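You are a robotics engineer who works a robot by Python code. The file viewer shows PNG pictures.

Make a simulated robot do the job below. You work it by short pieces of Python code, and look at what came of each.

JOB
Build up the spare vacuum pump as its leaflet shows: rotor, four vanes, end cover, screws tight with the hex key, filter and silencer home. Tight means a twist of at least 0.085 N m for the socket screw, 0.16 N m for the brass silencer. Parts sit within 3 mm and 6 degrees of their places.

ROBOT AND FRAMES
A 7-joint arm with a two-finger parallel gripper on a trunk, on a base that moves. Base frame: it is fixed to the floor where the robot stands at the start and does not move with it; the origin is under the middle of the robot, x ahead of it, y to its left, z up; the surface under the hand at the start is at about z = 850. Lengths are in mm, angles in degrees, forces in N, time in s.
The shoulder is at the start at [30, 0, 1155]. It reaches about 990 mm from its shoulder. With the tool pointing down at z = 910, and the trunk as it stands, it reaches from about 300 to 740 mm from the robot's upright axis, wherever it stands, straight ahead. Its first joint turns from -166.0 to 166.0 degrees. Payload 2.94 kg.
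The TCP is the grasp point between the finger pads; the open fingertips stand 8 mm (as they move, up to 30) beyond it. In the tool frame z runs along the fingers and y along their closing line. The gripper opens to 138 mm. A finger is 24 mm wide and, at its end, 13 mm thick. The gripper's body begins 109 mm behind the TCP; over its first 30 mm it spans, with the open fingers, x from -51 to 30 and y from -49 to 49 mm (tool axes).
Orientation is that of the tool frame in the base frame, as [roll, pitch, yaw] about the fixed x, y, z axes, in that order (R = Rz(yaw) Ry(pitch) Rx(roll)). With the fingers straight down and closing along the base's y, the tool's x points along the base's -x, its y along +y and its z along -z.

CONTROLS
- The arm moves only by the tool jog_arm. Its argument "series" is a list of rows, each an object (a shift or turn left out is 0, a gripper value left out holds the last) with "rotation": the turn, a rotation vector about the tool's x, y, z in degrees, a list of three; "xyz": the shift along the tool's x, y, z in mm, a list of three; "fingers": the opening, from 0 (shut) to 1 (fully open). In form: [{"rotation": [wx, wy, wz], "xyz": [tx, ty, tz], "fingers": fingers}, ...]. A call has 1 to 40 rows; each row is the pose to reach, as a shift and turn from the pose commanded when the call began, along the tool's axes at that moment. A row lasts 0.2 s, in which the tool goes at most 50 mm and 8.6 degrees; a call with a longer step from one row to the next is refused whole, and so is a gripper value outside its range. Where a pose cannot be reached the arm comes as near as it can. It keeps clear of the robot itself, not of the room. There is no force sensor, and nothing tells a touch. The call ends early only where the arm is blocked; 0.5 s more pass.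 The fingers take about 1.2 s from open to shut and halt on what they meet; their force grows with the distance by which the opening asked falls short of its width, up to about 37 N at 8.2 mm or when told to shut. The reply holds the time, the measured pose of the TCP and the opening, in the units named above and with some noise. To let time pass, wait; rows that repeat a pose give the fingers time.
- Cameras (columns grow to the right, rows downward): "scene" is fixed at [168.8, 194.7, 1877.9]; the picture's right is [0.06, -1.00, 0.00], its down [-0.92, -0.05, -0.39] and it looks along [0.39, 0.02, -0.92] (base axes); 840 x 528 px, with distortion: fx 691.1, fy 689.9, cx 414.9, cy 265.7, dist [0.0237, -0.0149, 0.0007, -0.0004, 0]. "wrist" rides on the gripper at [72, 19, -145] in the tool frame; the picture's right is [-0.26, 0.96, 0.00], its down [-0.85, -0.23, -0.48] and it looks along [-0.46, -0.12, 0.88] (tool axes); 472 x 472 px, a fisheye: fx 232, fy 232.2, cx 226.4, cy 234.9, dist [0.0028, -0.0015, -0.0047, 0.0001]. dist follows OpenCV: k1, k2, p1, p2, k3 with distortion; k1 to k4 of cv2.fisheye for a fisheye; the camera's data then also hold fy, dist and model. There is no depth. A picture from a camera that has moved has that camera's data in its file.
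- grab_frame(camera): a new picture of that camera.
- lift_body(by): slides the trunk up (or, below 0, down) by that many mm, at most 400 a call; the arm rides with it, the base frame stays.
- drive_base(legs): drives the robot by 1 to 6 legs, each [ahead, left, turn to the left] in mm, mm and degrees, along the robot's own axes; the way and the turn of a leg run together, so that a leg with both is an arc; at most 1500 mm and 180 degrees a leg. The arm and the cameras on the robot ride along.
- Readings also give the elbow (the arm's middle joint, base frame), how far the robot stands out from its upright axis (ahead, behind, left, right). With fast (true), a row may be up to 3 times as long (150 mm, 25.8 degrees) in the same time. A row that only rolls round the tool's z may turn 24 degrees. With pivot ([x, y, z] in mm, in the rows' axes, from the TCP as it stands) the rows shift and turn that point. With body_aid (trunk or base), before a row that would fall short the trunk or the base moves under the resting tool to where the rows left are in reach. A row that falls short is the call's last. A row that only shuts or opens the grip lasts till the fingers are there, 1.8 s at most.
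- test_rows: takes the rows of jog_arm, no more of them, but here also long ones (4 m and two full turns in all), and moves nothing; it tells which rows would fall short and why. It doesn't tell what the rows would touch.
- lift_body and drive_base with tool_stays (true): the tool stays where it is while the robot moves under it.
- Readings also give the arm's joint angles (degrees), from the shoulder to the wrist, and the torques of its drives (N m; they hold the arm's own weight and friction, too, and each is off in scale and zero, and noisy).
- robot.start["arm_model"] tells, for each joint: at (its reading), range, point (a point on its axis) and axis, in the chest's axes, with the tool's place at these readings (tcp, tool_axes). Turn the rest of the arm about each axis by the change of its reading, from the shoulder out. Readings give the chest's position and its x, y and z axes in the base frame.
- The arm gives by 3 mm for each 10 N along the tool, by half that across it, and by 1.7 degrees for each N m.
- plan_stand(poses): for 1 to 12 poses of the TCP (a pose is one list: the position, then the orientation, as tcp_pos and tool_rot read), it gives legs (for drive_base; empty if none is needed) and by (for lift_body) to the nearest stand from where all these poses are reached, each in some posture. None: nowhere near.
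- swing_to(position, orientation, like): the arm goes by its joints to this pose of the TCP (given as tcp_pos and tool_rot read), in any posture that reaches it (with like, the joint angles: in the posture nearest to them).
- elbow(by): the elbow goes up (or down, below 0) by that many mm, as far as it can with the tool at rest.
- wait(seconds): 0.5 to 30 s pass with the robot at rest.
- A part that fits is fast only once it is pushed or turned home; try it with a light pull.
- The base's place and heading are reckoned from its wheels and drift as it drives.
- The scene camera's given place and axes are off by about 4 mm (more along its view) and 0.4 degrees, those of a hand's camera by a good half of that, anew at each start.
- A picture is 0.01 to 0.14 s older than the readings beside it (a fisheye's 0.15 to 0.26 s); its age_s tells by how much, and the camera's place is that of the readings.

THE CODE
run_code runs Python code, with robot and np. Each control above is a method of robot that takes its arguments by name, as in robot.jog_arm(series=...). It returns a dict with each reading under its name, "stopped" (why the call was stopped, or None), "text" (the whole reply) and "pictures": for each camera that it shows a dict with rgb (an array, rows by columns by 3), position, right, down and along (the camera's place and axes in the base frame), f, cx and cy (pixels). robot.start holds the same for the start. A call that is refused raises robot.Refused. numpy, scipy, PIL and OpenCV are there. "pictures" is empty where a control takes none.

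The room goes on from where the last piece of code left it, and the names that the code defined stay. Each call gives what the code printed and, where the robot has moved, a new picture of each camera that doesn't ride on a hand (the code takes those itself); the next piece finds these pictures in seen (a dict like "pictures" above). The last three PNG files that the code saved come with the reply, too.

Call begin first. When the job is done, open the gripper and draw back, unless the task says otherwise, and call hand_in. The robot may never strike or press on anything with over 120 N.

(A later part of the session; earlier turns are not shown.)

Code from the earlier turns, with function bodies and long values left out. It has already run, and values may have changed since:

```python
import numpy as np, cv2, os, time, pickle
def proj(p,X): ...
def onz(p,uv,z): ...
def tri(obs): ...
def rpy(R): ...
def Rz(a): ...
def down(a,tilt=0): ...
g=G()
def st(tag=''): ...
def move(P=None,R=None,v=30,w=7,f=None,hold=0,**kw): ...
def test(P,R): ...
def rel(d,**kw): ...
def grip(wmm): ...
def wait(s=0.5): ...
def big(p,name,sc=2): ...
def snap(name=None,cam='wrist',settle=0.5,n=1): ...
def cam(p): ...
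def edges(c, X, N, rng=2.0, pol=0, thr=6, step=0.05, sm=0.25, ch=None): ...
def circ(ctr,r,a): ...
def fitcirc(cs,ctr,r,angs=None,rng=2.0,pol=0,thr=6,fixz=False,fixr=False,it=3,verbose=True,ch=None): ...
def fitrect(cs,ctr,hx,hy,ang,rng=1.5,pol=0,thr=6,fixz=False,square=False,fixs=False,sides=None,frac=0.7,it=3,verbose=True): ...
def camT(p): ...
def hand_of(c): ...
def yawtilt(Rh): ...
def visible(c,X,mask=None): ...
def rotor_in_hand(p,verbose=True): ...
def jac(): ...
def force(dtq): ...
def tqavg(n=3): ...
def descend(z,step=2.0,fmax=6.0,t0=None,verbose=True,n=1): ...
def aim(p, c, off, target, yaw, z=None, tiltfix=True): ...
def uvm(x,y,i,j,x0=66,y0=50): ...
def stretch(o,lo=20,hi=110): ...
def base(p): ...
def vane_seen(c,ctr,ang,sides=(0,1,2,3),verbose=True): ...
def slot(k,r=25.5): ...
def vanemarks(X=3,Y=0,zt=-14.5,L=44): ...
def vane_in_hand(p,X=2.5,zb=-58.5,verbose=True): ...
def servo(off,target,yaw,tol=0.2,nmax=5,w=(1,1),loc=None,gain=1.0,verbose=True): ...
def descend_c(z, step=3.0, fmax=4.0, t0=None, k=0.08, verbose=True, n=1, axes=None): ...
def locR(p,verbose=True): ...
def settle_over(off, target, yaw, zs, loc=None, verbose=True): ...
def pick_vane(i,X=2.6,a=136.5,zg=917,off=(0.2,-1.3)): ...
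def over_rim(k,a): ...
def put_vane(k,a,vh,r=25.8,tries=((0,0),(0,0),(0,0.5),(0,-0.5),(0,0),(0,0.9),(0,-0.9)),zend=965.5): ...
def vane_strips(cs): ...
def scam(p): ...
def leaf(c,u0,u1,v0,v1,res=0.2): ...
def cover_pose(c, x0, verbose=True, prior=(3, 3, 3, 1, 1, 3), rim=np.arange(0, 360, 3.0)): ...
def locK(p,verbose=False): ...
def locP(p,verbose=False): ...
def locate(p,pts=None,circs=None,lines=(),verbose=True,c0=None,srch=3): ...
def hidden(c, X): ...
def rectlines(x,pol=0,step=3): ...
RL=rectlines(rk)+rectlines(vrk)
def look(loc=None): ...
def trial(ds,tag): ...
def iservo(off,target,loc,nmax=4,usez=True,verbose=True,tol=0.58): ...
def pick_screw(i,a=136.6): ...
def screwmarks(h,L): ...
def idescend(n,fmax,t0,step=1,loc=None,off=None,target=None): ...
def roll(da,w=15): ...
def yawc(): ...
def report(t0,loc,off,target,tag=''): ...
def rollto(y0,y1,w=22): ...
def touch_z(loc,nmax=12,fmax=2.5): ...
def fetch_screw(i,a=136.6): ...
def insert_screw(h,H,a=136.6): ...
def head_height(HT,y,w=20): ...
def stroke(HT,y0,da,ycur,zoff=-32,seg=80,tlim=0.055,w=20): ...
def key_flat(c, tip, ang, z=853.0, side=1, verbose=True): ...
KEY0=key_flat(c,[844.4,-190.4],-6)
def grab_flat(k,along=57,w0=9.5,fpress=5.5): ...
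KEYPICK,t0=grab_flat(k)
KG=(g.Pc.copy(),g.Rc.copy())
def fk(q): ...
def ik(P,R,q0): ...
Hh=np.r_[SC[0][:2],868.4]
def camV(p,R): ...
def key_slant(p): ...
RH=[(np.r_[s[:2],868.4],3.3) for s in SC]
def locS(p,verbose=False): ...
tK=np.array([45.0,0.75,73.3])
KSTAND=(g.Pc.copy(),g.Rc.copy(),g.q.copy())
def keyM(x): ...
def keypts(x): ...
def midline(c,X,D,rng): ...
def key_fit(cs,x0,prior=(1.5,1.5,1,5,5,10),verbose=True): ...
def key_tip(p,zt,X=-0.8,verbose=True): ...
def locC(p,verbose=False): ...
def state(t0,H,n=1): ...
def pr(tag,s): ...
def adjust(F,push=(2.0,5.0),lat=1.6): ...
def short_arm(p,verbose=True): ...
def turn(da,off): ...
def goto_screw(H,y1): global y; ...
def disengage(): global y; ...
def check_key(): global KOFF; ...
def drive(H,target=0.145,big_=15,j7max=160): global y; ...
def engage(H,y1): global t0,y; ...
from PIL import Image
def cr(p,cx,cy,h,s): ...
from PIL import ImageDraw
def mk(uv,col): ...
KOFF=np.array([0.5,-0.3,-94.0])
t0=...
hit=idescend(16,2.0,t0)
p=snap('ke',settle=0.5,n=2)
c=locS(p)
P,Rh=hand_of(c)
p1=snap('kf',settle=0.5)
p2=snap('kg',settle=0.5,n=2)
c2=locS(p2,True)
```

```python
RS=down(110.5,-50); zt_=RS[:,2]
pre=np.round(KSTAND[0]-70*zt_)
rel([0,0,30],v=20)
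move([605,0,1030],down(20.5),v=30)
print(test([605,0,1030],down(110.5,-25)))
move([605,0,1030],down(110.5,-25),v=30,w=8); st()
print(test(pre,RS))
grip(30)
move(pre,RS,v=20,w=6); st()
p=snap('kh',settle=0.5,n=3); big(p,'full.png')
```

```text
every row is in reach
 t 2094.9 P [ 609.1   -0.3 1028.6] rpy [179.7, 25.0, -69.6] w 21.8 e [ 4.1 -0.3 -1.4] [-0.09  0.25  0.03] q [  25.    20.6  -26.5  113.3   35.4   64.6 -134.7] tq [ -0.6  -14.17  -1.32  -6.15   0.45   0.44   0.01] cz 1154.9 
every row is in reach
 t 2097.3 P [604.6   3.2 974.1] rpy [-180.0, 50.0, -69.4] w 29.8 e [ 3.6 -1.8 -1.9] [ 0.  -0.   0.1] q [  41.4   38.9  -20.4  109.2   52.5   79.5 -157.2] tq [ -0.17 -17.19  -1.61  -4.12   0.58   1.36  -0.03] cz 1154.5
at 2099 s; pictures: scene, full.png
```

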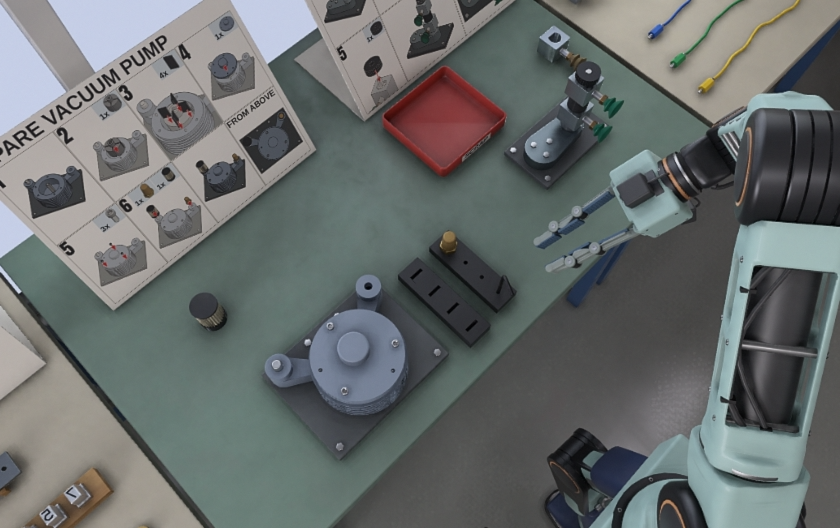

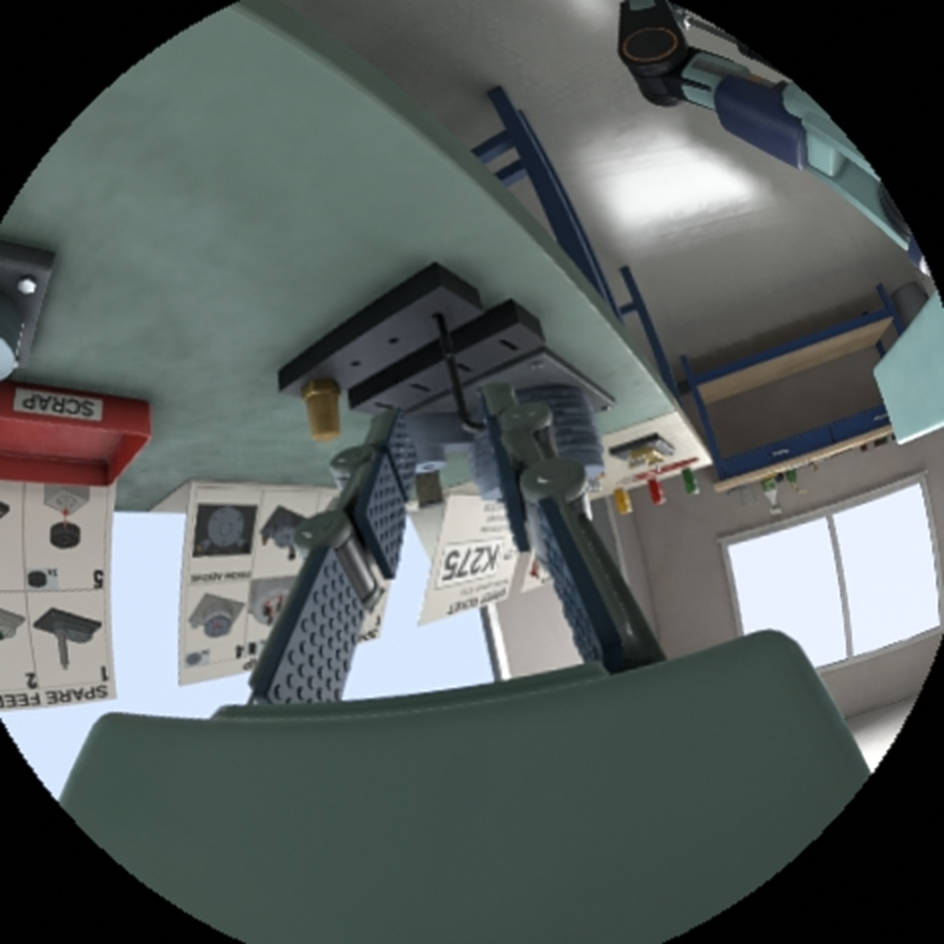

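```python
c3=cam(p)
try:
    c3l=locate(p,pts=RH[1:],circs=[],lines=RL,verbose=True)
except Exception as e: print(e); c3l=c3
for cc in (c3,c3l):
    kk=key_fit([c2,cc],[574.45,83.33,850.4,0,6,200.5]); M=keyM(kk); P,Rh=hand_of(cc); Rt=Rh@np.diag([-1,1,-1])
    print(' hand',P,'P-Pc',P-g.Pc,' tip in tool',Rt.T@(kk[:3]-P),'dir',Rt.T@M[:,2],'short',Rt.T@M[:,0])
def marks(p,c,X,cx,cy,h,s,gain=1.6,col='red'):
    I=Image.fromarray(np.clip(cr(p,cx,cy,h,s)*gain,0,255).astype(np.uint8)); d=ImageDraw.Draw(I)
    for x_ in X:
        uv=np.ravel(proj(c,x_)); x=(uv[0]-(cx-h)+0.5)*s; y=(uv[1]-(cy-h)+0.5)*s; d.ellipse([x-1.5,y-1.5,x+1.5,y+1.5],fill=col)
    return np.array(I)
X=list(keypts(kk)[0][::2])+[h_[0] for h_ in RH]
Image.fromarray(np.hstack([marks(p,c3l,X,215,190,50,9),marks(p2,c2,X,222,190,50,9)])).save('c.png')
```

```text
locate: holes 2 edge 168 res 0.52 dy [-0.7   2.89  0.36  0.06  0.01 -0.05] P-Pc [ 2.78  1.23 -1.38] yaw,tilt 110.67953106116704 [ 15.47 -40.98]
key [575.    85.49 850.61  -0.08   6.7  203.36] [26, 13] res 0.65
 hand [604.47   3.34 974.26] P-Pc [ 3.47 -1.66 -1.74]  tip in tool [ 38.12  -1.53 146.47] dir [-0.75  0.12 -0.65] short [0.12 0.99 0.04]
key [576.53  85.28 850.62   1.58   8.56 206.4 ] [24, 8] res 0.83
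 hand [603.78   6.23 974.62] P-Pc [ 2.78  1.23 -1.38]  tip in tool [ 40.93  -2.42 143.83] dir [-0.76  0.15 -0.63] short [0.18 0.98 0.02]
at 2099 s; pictures: c.png
```

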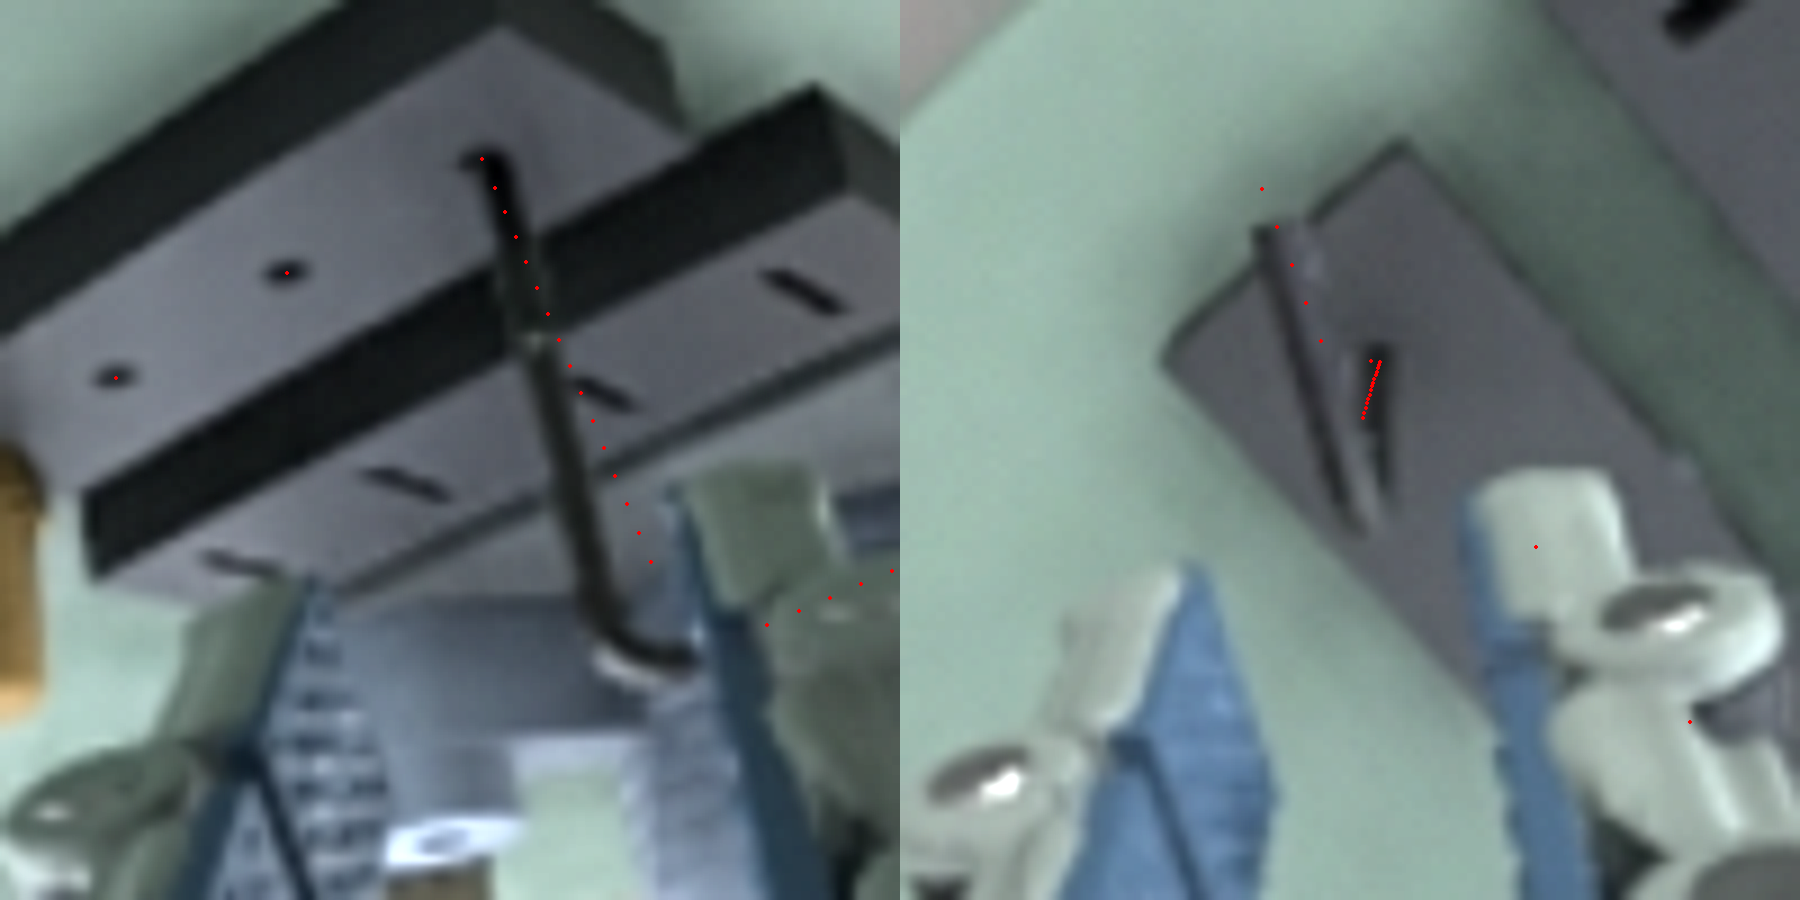

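```python
def px(x,y,cx,cy,h,s): return np.array([x/s-0.5+cx-h,y/s-0.5+cy-h])
r=tri([(c3l,px(600,650,215,190,50,9)),(c2,px(1370-900,520,222,190,50,9))]); print(r)
for x0 in ([574.45,83.33,850.4,0,2,200.5],[574.45,83.33,850.4,0,0,200.5]):
    kk=key_fit([c2,c3l],x0); M=keyM(kk); P,Rh=hand_of(c3l); Rt=Rh@np.diag([-1,1,-1])
    print(' tip in tool',Rt.T@(kk[:3]-P),'dir',Rt.T@M[:,2],'short',Rt.T@M[:,0])
X=list(keypts(kk)[0][::2])+[h_[0] for h_ in RH]
Image.fromarray(np.hstack([marks(p,c3l,X,215,190,50,9),marks(p2,c2,X,222,190,50,9)])).save('c.png')
```

```text
(array([573.18,  83.68, 937.37]), [[0.1, -0.0], [0.0, 0.1]])
key [574.22  78.   850.34   3.01   0.15 198.  ] [31, 19] res 0.65
 tip in tool [ 45.01   2.32 139.43] dir [-0.8  0.  -0.6] short [-0.03  1.    0.04]
key [572.53  83.81 849.94  -0.68   0.31 199.22] [25, 18] res 0.59
 tip in tool [ 41.42   1.84 144.3 ] dir [-0.76  0.01 -0.65] short [-0.01  1.    0.02]
at 2099 s; pictures: c.png
```

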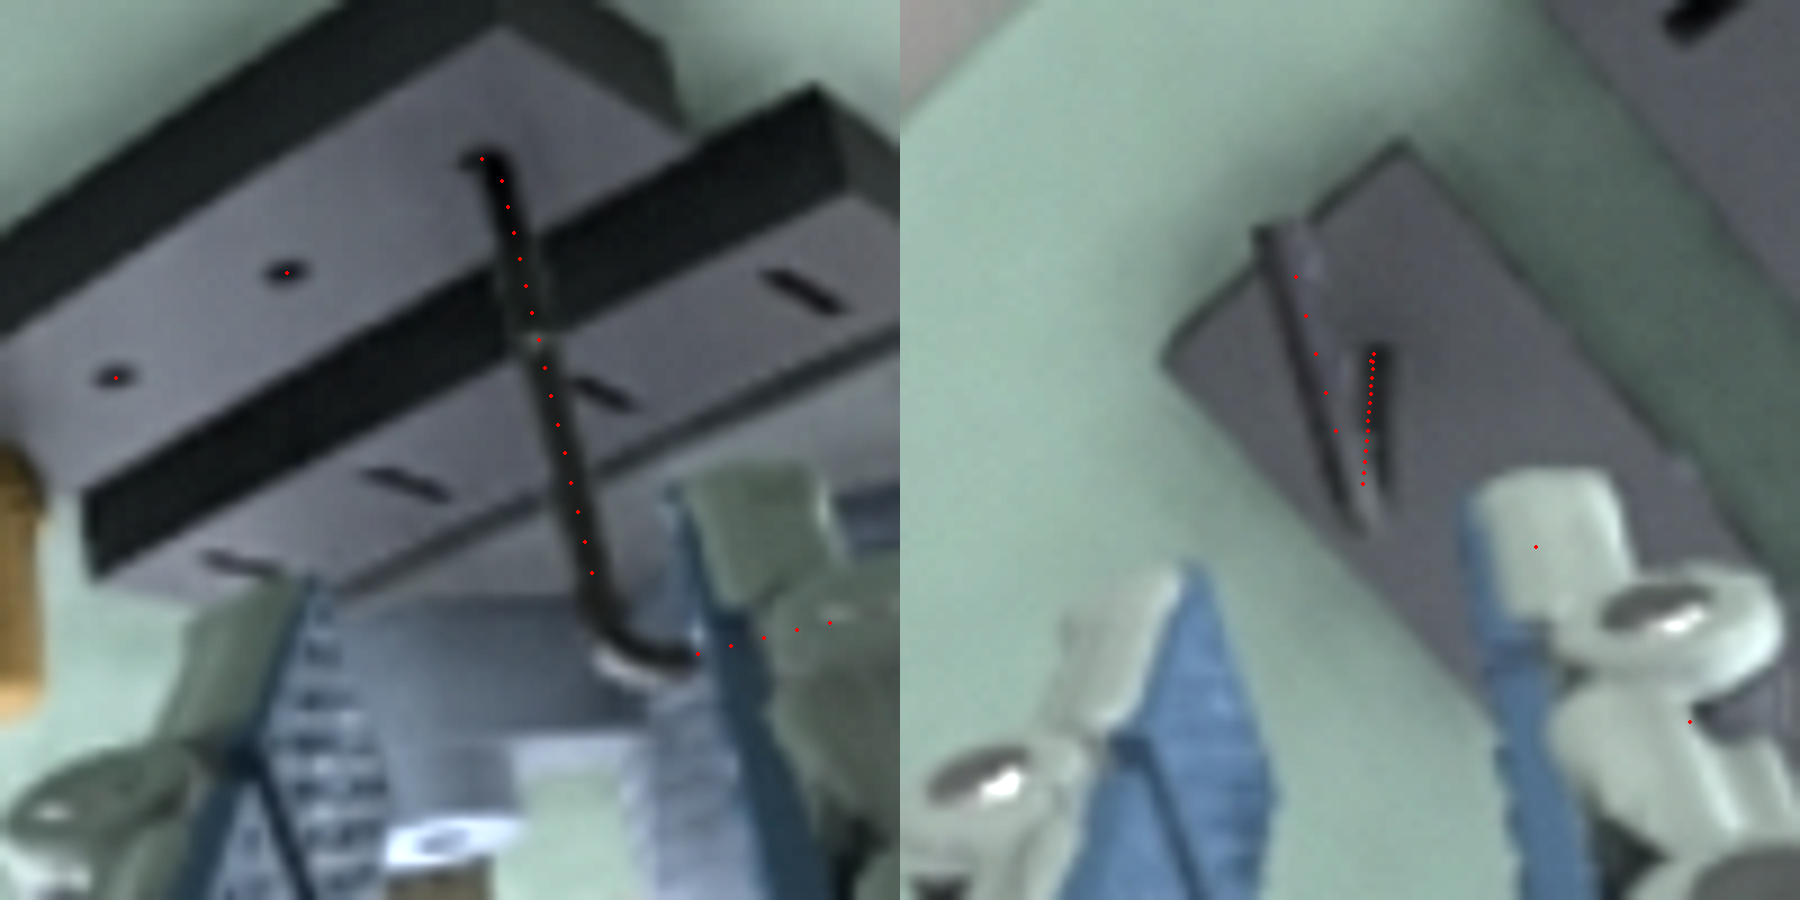

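```python
tipS=np.array([573.9,83.8,850.4]); tgt=np.array([47,0.75,71.])
P,Rh=hand_of(c3l); Rt=Rh@np.diag([-1,1,-1]); Pt=tipS-Rt@tgt; Pcmd=np.round(Pt-(P-g.Pc)); print(Pt,Pcmd,KSTAND[0])
grip(18)
move(np.round(Pcmd-20*zt_),RS,v=15)
p=snap('ki',settle=0.5,n=2); c=locate(p,pts=RH[1:],circs=[],lines=RL,verbose=True); P,Rh=hand_of(c); Rt=Rh@np.diag([-1,1,-1]); print(Rt.T@(tipS-P))
t0=tqavg(2)
Pcmd=np.round(tipS-Rt@tgt-(P-g.Pc)); move(Pcmd,RS,v=6)
p=snap('kj',settle=0.5,n=2); c=locate(p,pts=RH[1:],circs=[],lines=RL,verbose=True); P,Rh=hand_of(c); Rt=Rh@np.diag([-1,1,-1]); print(Rt.T@(tipS-P),force(tqavg(1)-t0),g.q)
X=[tipS+[0,0,s] for s in range(18,92,4)]
Image.fromarray(marks(p,c,X,215,190,70,7)).save('c.png')
```

```text
[583.07  61.63 932.1 ] [580.  60. 933.] [582.46  55.64 931.15]
locate: holes 2 edge 178 res 1.04 dy [-0.57  1.24  0.16  0.15  0.1  -0.13] P-Pc [ 2.24  0.38 -0.48] yaw,tilt 110.64455426531468 [ 15.52 -41.08]
[47.39 -0.79 91.54]
locate: holes 2 edge 169 res 0.72 dy [-0.42  1.56  0.59  0.18  0.07 -0.07] P-Pc [ 2.58  1.27 -0.68] yaw,tilt 110.64294845961314 [ 15.51 -41.04]
[47.57  1.4  70.73] [ 0.16 -0.2   0.24] [  36.6   41.4  -17.2  114.4   59.3   71.5 -159.9]
at 2106 s; pictures: scene, c.png
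```

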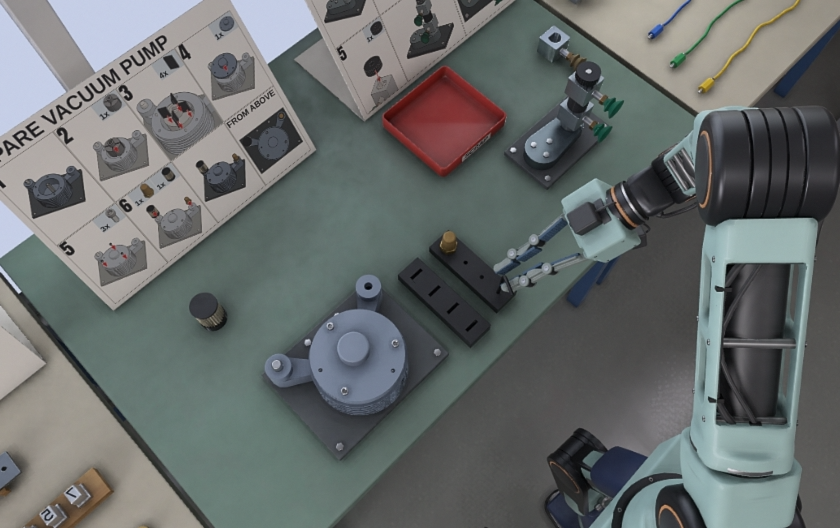

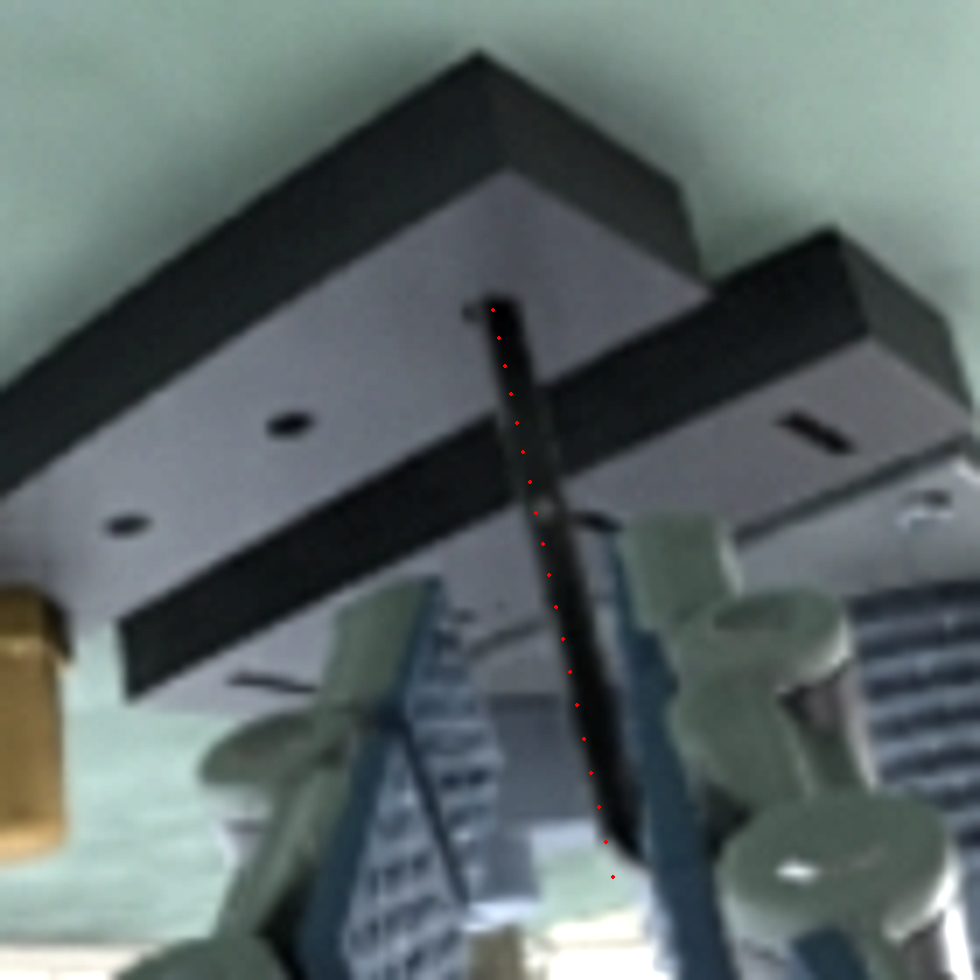

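```python
rel([-2,-1,0],v=3); wait(0.5); t0=tqavg(2)
grip(10); grip(0); print(g.w,force(tqavg(1)-t0))
pk=snap('kk',settle=0.5,n=2)
for i in range(7):
    rel([0,0,3],v=4); F=force(tqavg(1)-t0); print(g.Pc[2],F,g.w)
    if abs(F[2])>5: break
pl=snap('kl',settle=0.5,n=2)
Image.fromarray(np.clip(np.hstack([cr(pk,215,190,65,7),cr(pl,215,190,65,7)])*1.6,0,255).astype(np.uint8)).save('c.png')
```

```text
6.7 [-0.09  0.34 -0.51]
936.0 [-0.09  0.1  -0.23] 6.7
939.0 [-0.07  0.01 -0.09] 6.7
942.0 [-0.29  0.2  -0.36] 6.7
945.0 [-0.19  0.31 -0.3 ] 6.7
948.0 [-0.18  0.15 -0.3 ] 6.7
951.0 [-0.18 -0.03 -0.08] 6.7
954.0 [-0.29  0.15 -0.4 ] 6.7
at 2119 s; pictures: scene, c.png
```

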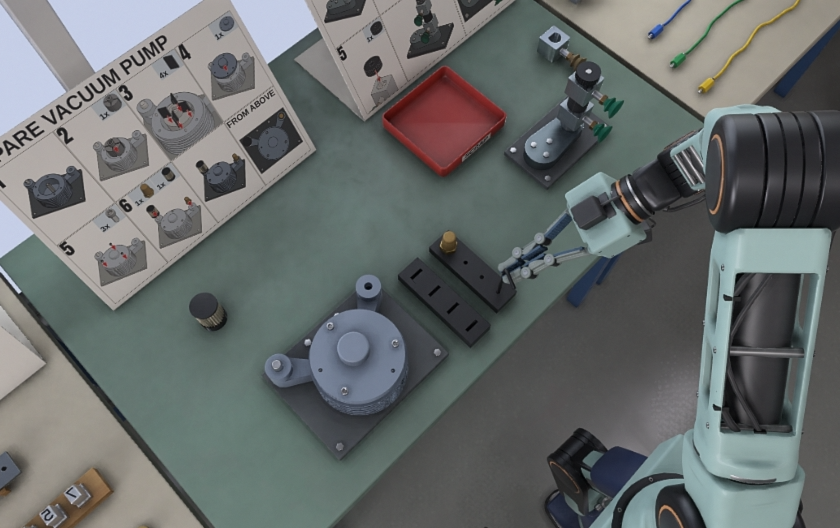

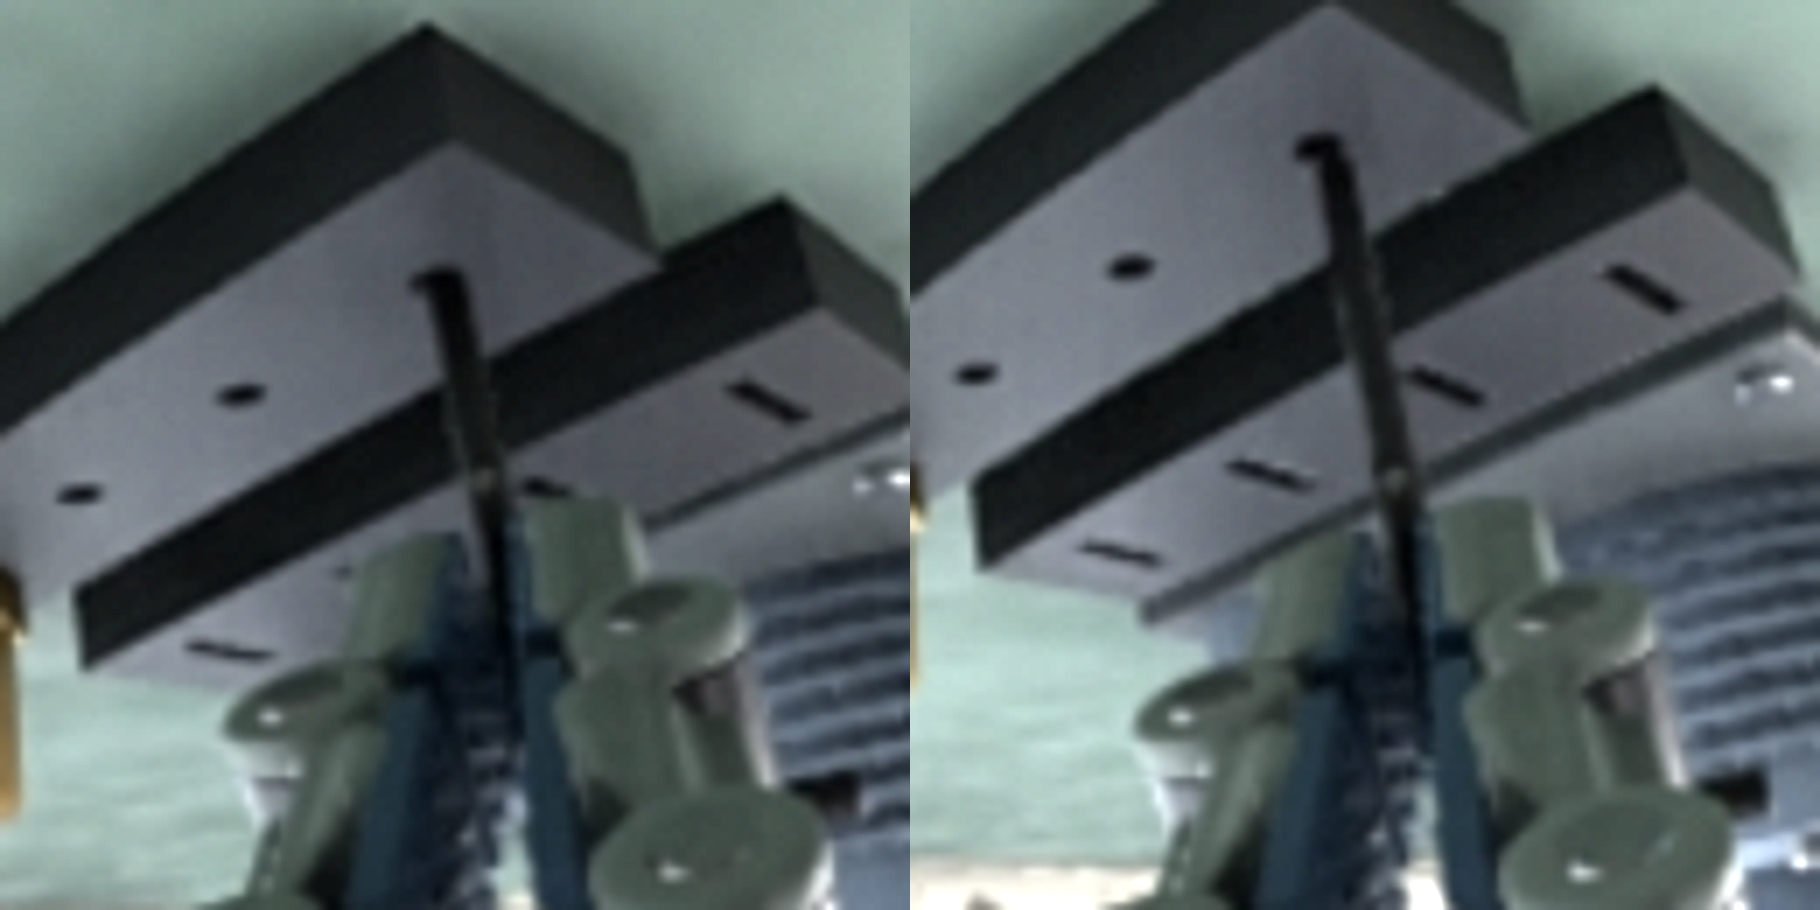

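```python
sc=scam(seen['scene'])
for uv in [(445,175),(505,118),(383,122),(505,152),(547,187),(490,356),(718,135),(575,275)]: print(uv,onz(sc,uv,850.3))
rel([0,0,45],v=15)
print(test([660,10,1030],down(71,-40)))
move([660,10,1030],down(71,-40),v=20,w=5); st()
print(test(g.Pc,g.Rc@Rz(90)))
move(g.Pc,g.Rc@Rz(90),w=8); st()
print(test(g.Pc,g.Rc@Rz(90)))
move(g.Pc,down(-109,40),w=8); st()
p=snap('km',settle=0.5,n=2); big(p,'full.png')
```

```text
(445, 175) [790.71 167.58 850.3 ]
(505, 118) [910.54  63.85 850.3 ]
(383, 122) [894.89 278.87 850.3 ]
(505, 152) [840.06  64.89 850.3 ]
(547, 187) [773.09  -4.8  850.3 ]
(490, 356) [475.18  93.31 850.3 ]
(718, 135) [ 886.69 -305.19  850.3 ]
(575, 275) [613.42 -43.01 850.3 ]
every row is in reach
 t 2123.9 P [ 664.2    9.4 1028.7] rpy [179.7, 39.8, -109.1] w 6.7 e [ 4.2 -0.6 -1.3] [-0.11  0.28  0.09] q [  32.1   19.4  -25.5  122.7   64.9   54.3 -126.8] tq [  0.03 -12.83  -1.22  -5.91   0.84   0.8   -0.07] cz 1154.9 
every row is in reach
 t 2127.1 P [ 662.9    9.2 1028.2] rpy [139.9, -0.1, 161.3] w 6.7 e [ 2.9 -0.8 -1.8] [0.13 0.06 0.3 ] q [ 24.8  21.3 -34.1 122.7  67.5  57.2 -38.9] tq [ -0.68 -13.35  -2.16  -6.31   0.7    0.79  -0.02] cz 1155.3 
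every row is in reach
 t 2130.6 P [ 663.7    7.7 1029.5] rpy [-179.7, -40.0, 70.7] w 6.7 e [ 3.7 -2.3 -0.5] [ 0.08  0.22 -0.11] q [ 18.   23.1 -42.4 122.8  70.1  60.4  49.9] tq [  0.06 -12.37  -2.22  -6.16   0.8    0.95  -0.07] cz 1154.7
at 2132 s; pictures: scene, full.png
```

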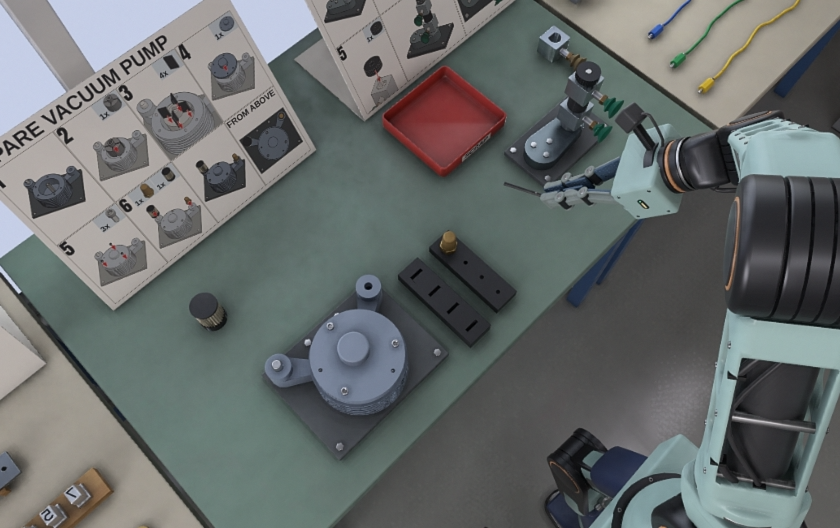

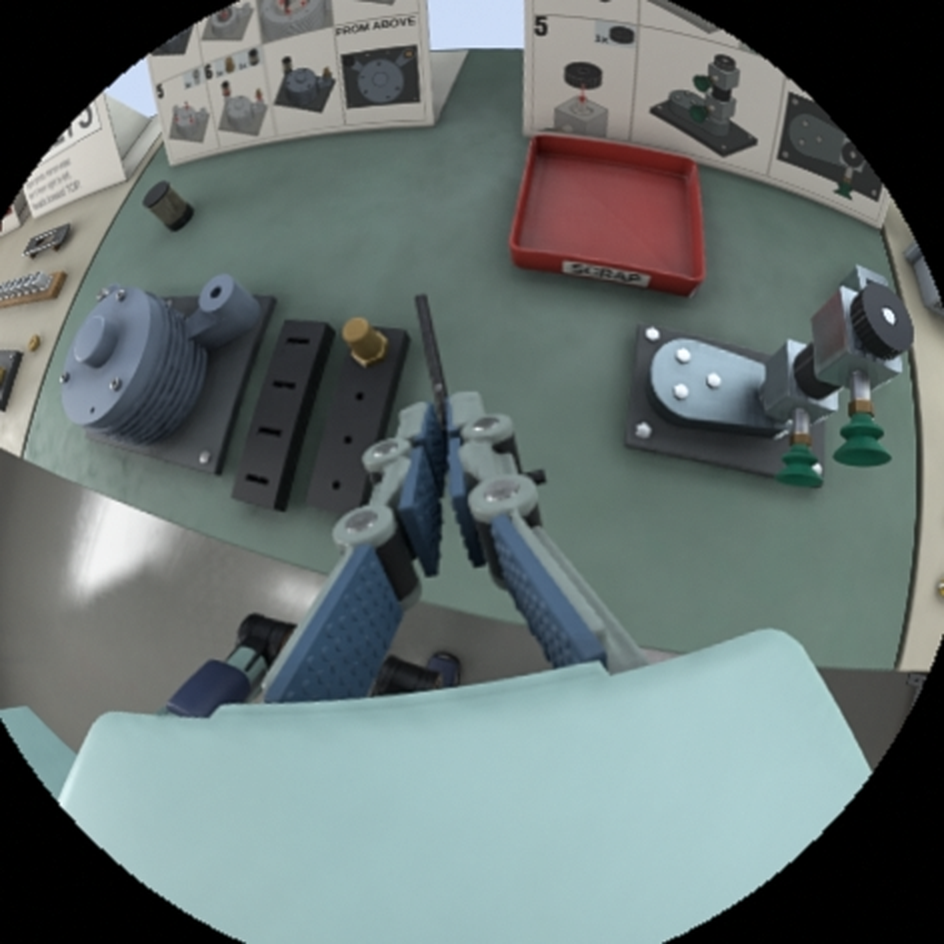

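```python
RG=down(-109,40)
print(test([700,20,880],RG))
move([700,20,930],RG,v=25); move([700,20,888],RG,v=10); wait(0.5); t0=tqavg(2)
hit=idescend(14,1.8,t0); st()
pn=snap('kn',settle=0.5,n=1)
Image.fromarray(cr(pn,225,200,75,6)).save('c.png')
```

```text
every row is in reach
  z 887.0 F [-0.09 -0.17  0.27] 
  z 886.0 F [ 0.12 -0.19  0.19] 
  z 885.0 F [ 0.13  0.16 -0.28] 
  z 884.0 F [ 0.17  0.26 -0.26] 
  z 883.0 F [ 0.12  0.08 -0.16] 
  z 882.0 F [ 0.3   0.18 -0.2 ] 
  z 881.0 F [ 0.21  0.05 -0.15] 
  z 880.0 F [-0.18  0.43  1.26] 
  z 879.0 F [1.7  0.29 3.11] 
 t 2145.9 P [705.2  21.5 878.5] rpy [-180.0, -40.3, 70.9] w 6.7 e [ 5.2  1.5 -0.5] [ 0.28 -0.1  -0.1 ] q [ 26.3  47.6 -31.5 116.   90.9  59.7  31.4] tq [ -0.39 -15.61  -3.01  -2.64  -0.07   0.68   0.01] cz 1154.8
at 2146 s; pictures: scene, c.png
```

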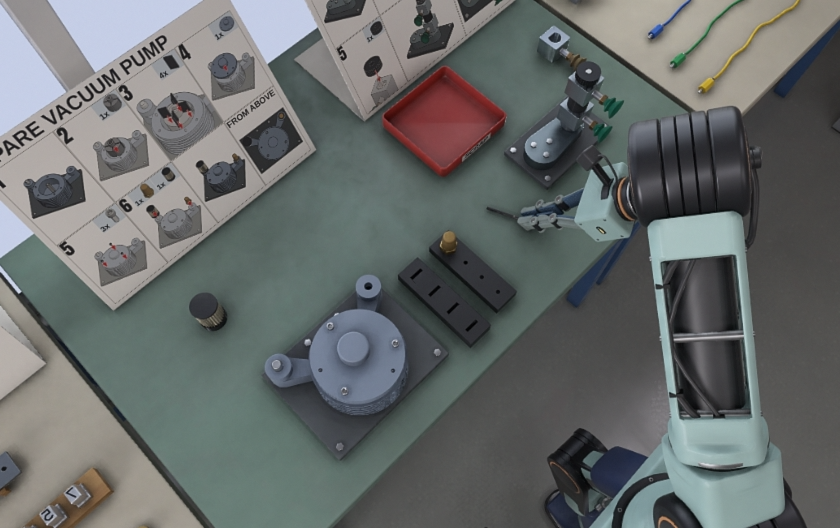

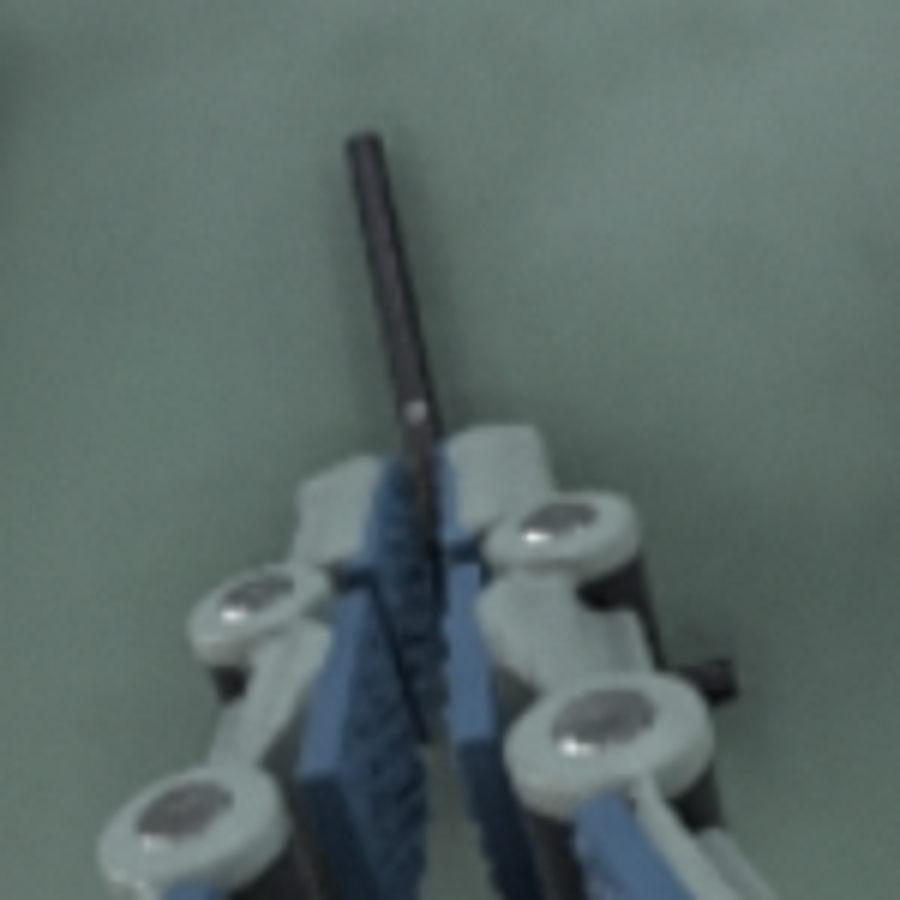

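```python
grip(10); grip(16); wait(0.5)
po=snap('ko',settle=0)
rel([0,0,25],v=8); rel([0,0,30],v=20)
move([712,48,935],down(-109),v=20,w=6); st()
p=snap('kp',settle=0.5,n=2)
Image.fromarray(np.hstack([cr(po,225,200,75,6),cr(p,225,200,75,6)])).save('c.png')
c=cam(p); print([np.ravel(proj(c,x)) for x in ([732,101,853],[703,15,853])])
```

```text
t 2153.3 P [715.5  47.7 932.7] rpy [-179.8, -0.1, 71.0] w 15.4 e [ 3.5 -0.3 -2.3] [0.16 0.16 0.  ] q [ -6.   49.5 -52.7  96.9  45.8  57.8  93. ] tq [ -0.11 -17.56  -6.16  -4.84   0.12  -0.07  -0.07] cz 1154.5 
[array([206.24, 138.83]), array([231.4 , 223.28])]
at 2154 s; pictures: scene, c.png
```

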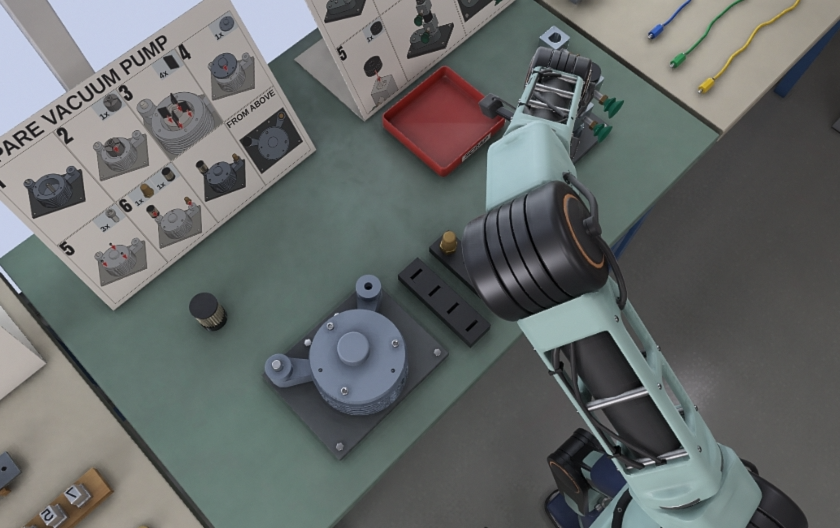

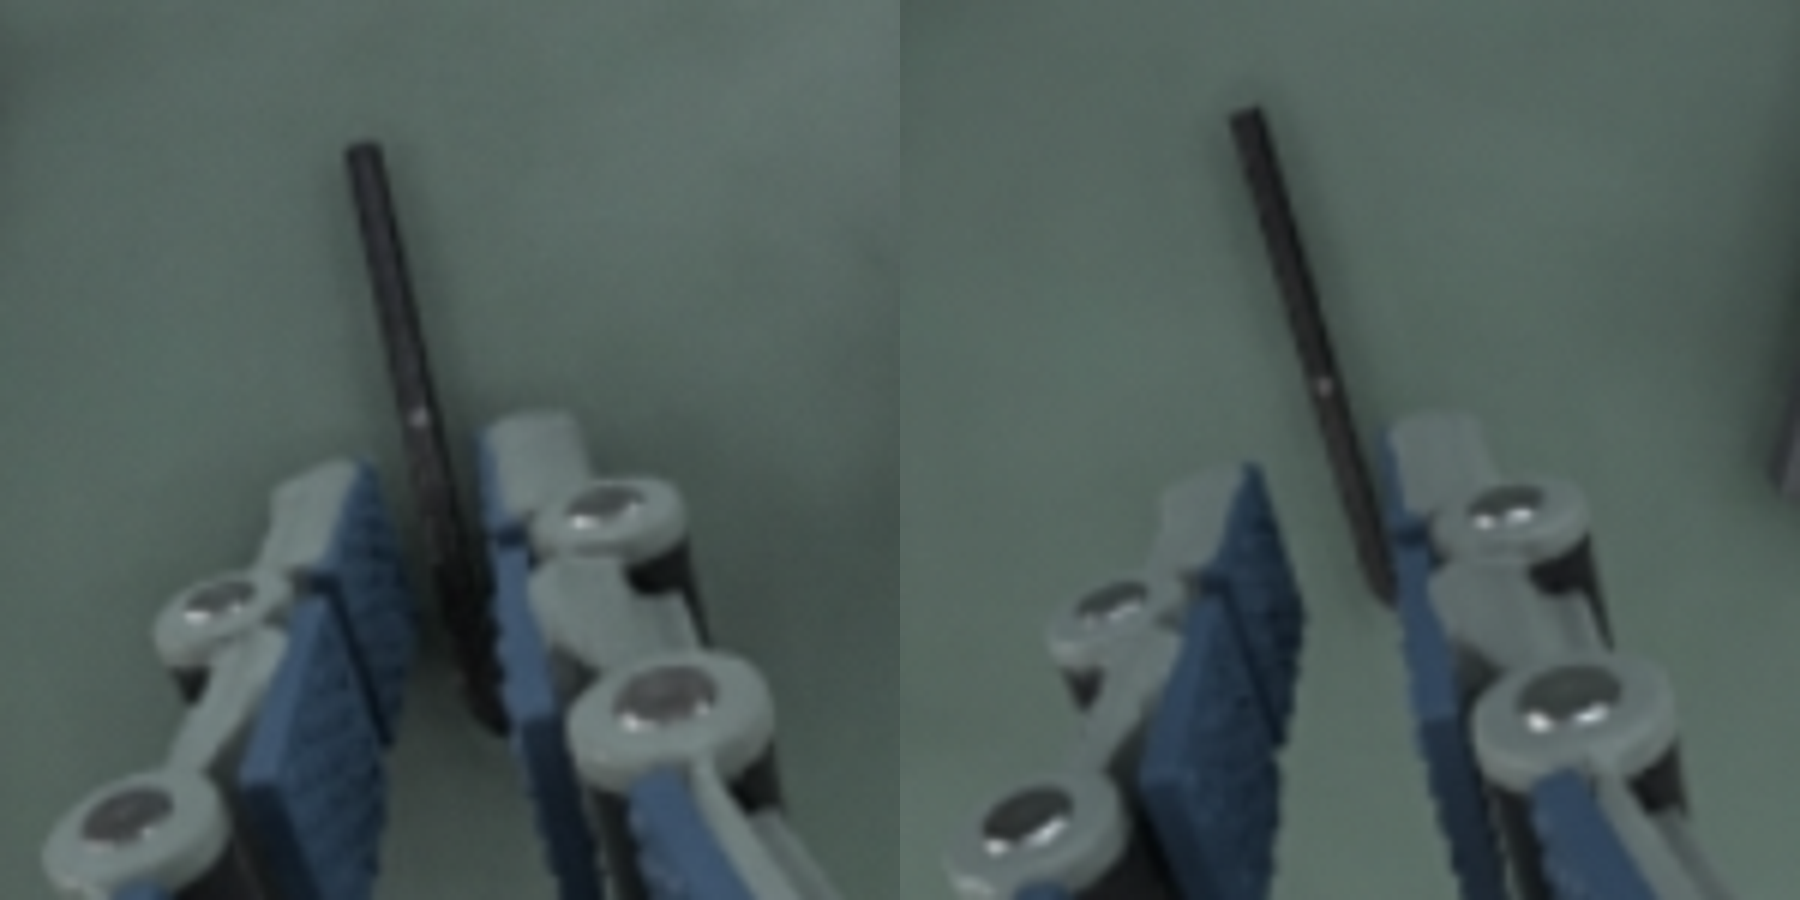

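```python
tp=onz(c,px(1245-900,110,225,200,75,6),853); bd=onz(c,px(1380-900,590,225,200,75,6),853); a=np.degrees(np.arctan2(*(bd-tp)[1::-1])); print(tp,bd,a)
k=key_flat(c,tp,a)
pose,t0=grab_flat(k)
pq=snap('kq',settle=0.5)
if 5.5<g.w<7.5:
    rel([0,0,15],v=6)
pr_=snap('kr',settle=0.5); print(g.w)
Image.fromarray(np.hstack([cr(pq,225,195,75,6),cr(pr_,225,195,75,6)])).save('c.png')
```

```text
[730.37  97.45 853.  ] [701.62  16.55 853.  ] -109.56507095803403
key [ 730.29   97.47 -109.07] width 5.55 n 29
key [ 730.28   97.48 -109.1 ] width 5.50 n 29
key [ 729.13   97.26 -109.09] width 5.50 n 23
grip point in hand [  1.29   0.41 -33.54]
  z 882.0 F [ 0.08 -0.03 -0.26] 
  z 881.0 F [0.05 0.02 0.22] 
  z 880.0 F [-0.01  0.05 -0.19] 
  z 879.0 F [0.07 0.03 1.52] 
  z 878.0 F [0.13 0.17 2.59] 
  z 877.0 F [-0.19  0.19  4.57] 
  z 876.0 F [-0.63  0.27  7.23] 
w 6.5 [-0.31  0.15  6.37]
6.5
at 2171 s; pictures: scene, c.png
```

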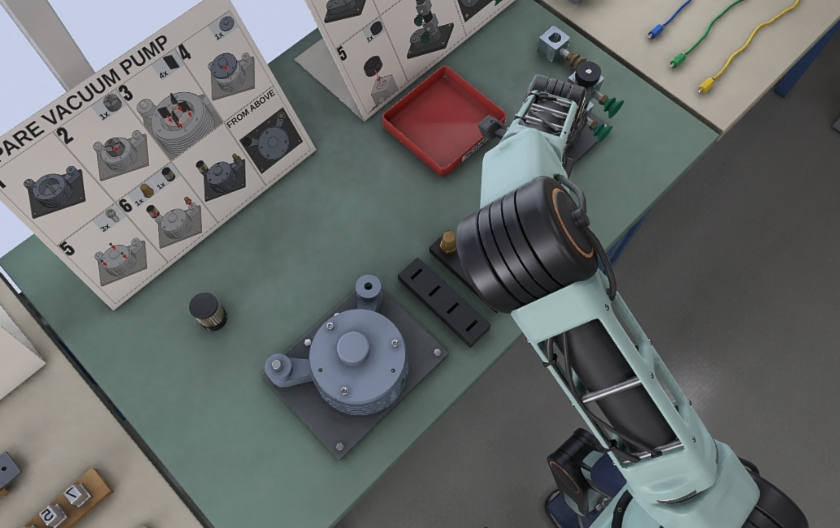

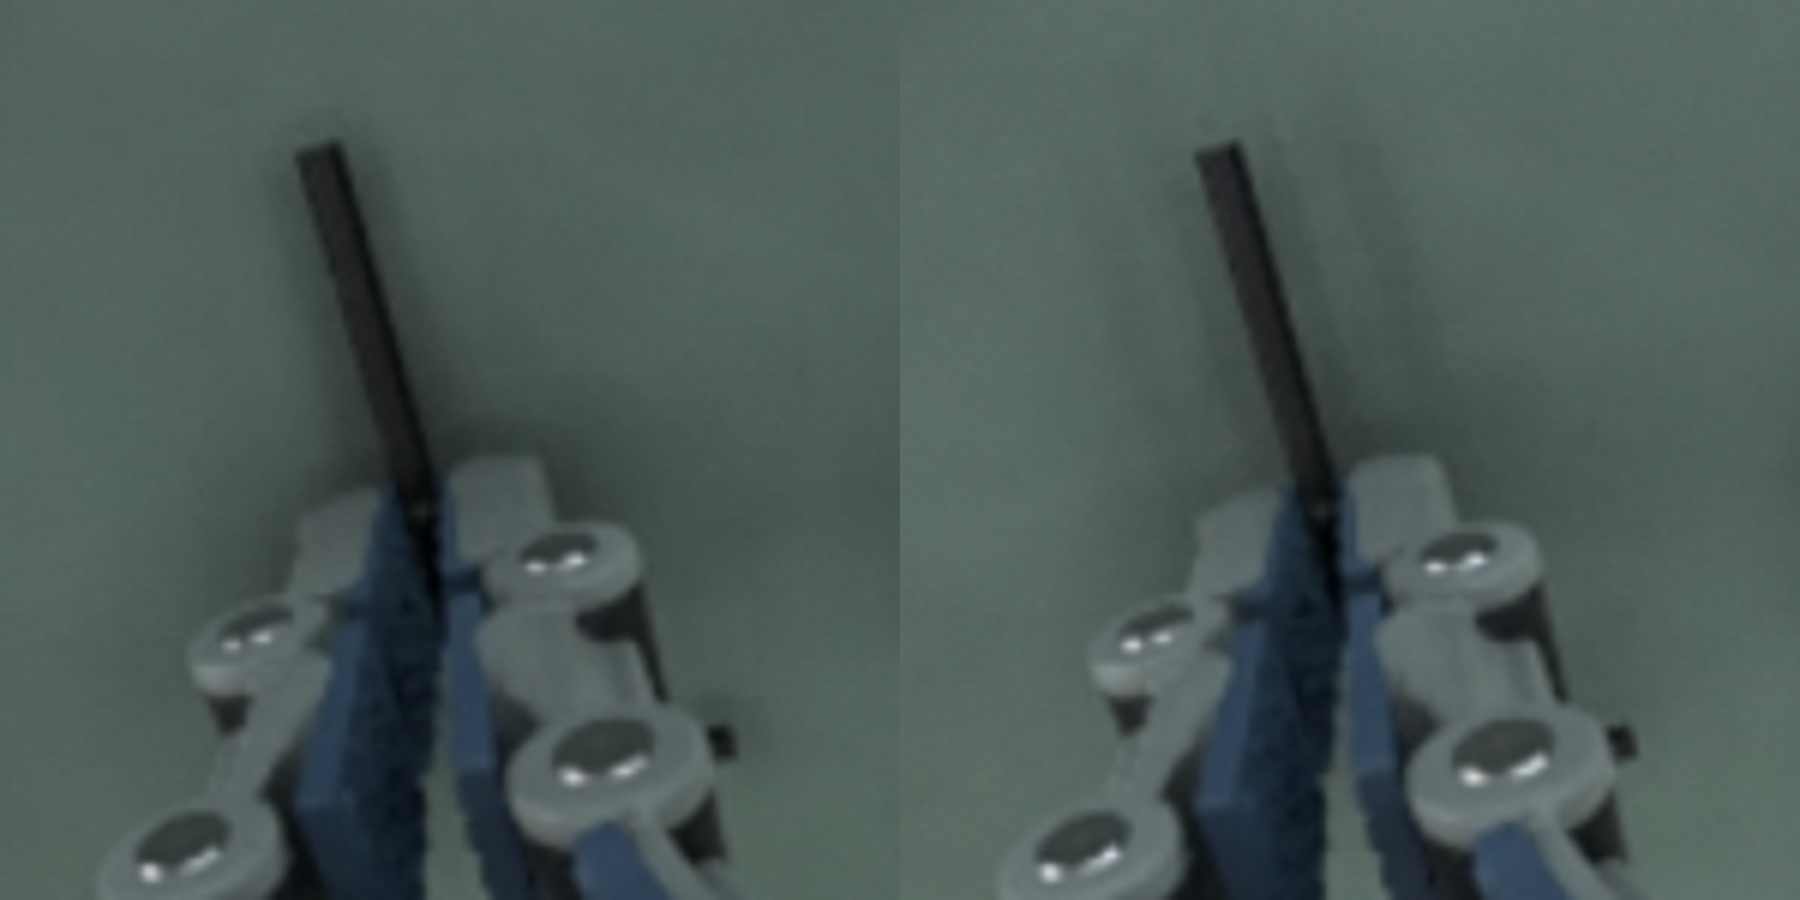

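```python
rel([0,0,45],v=15)
move([725,-45,940],down(-60),v=20,w=6)
print(test([790,-168,940],down(-5.6)))
move([790,-168,940],down(-5.6),v=20,w=6); st()
print(test(KEYPICK[0]+[0,0,15],KEYPICK[1]))
move([860,-192,925],down(-5.6),v=15)
p=snap('ks',settle=0.5,n=1); big(p,'full.png')
```

```text
every row is in reach
 t 2178.5 P [ 793.4 -168.   938.9] rpy [179.8, -0.2, 174.3] w 6.5 e [ 3.4  0.  -1.1] [ 0.22  0.18 -0.1 ] q [ 34.2  48.2 -30.6  82.   27.   57.4 -18.3] tq [ -0.41 -21.23  -4.12  -6.38   0.05   0.01   0.02] cz 1156.6 
every row is in reach
at 2181 s; pictures: scene, full.png
```

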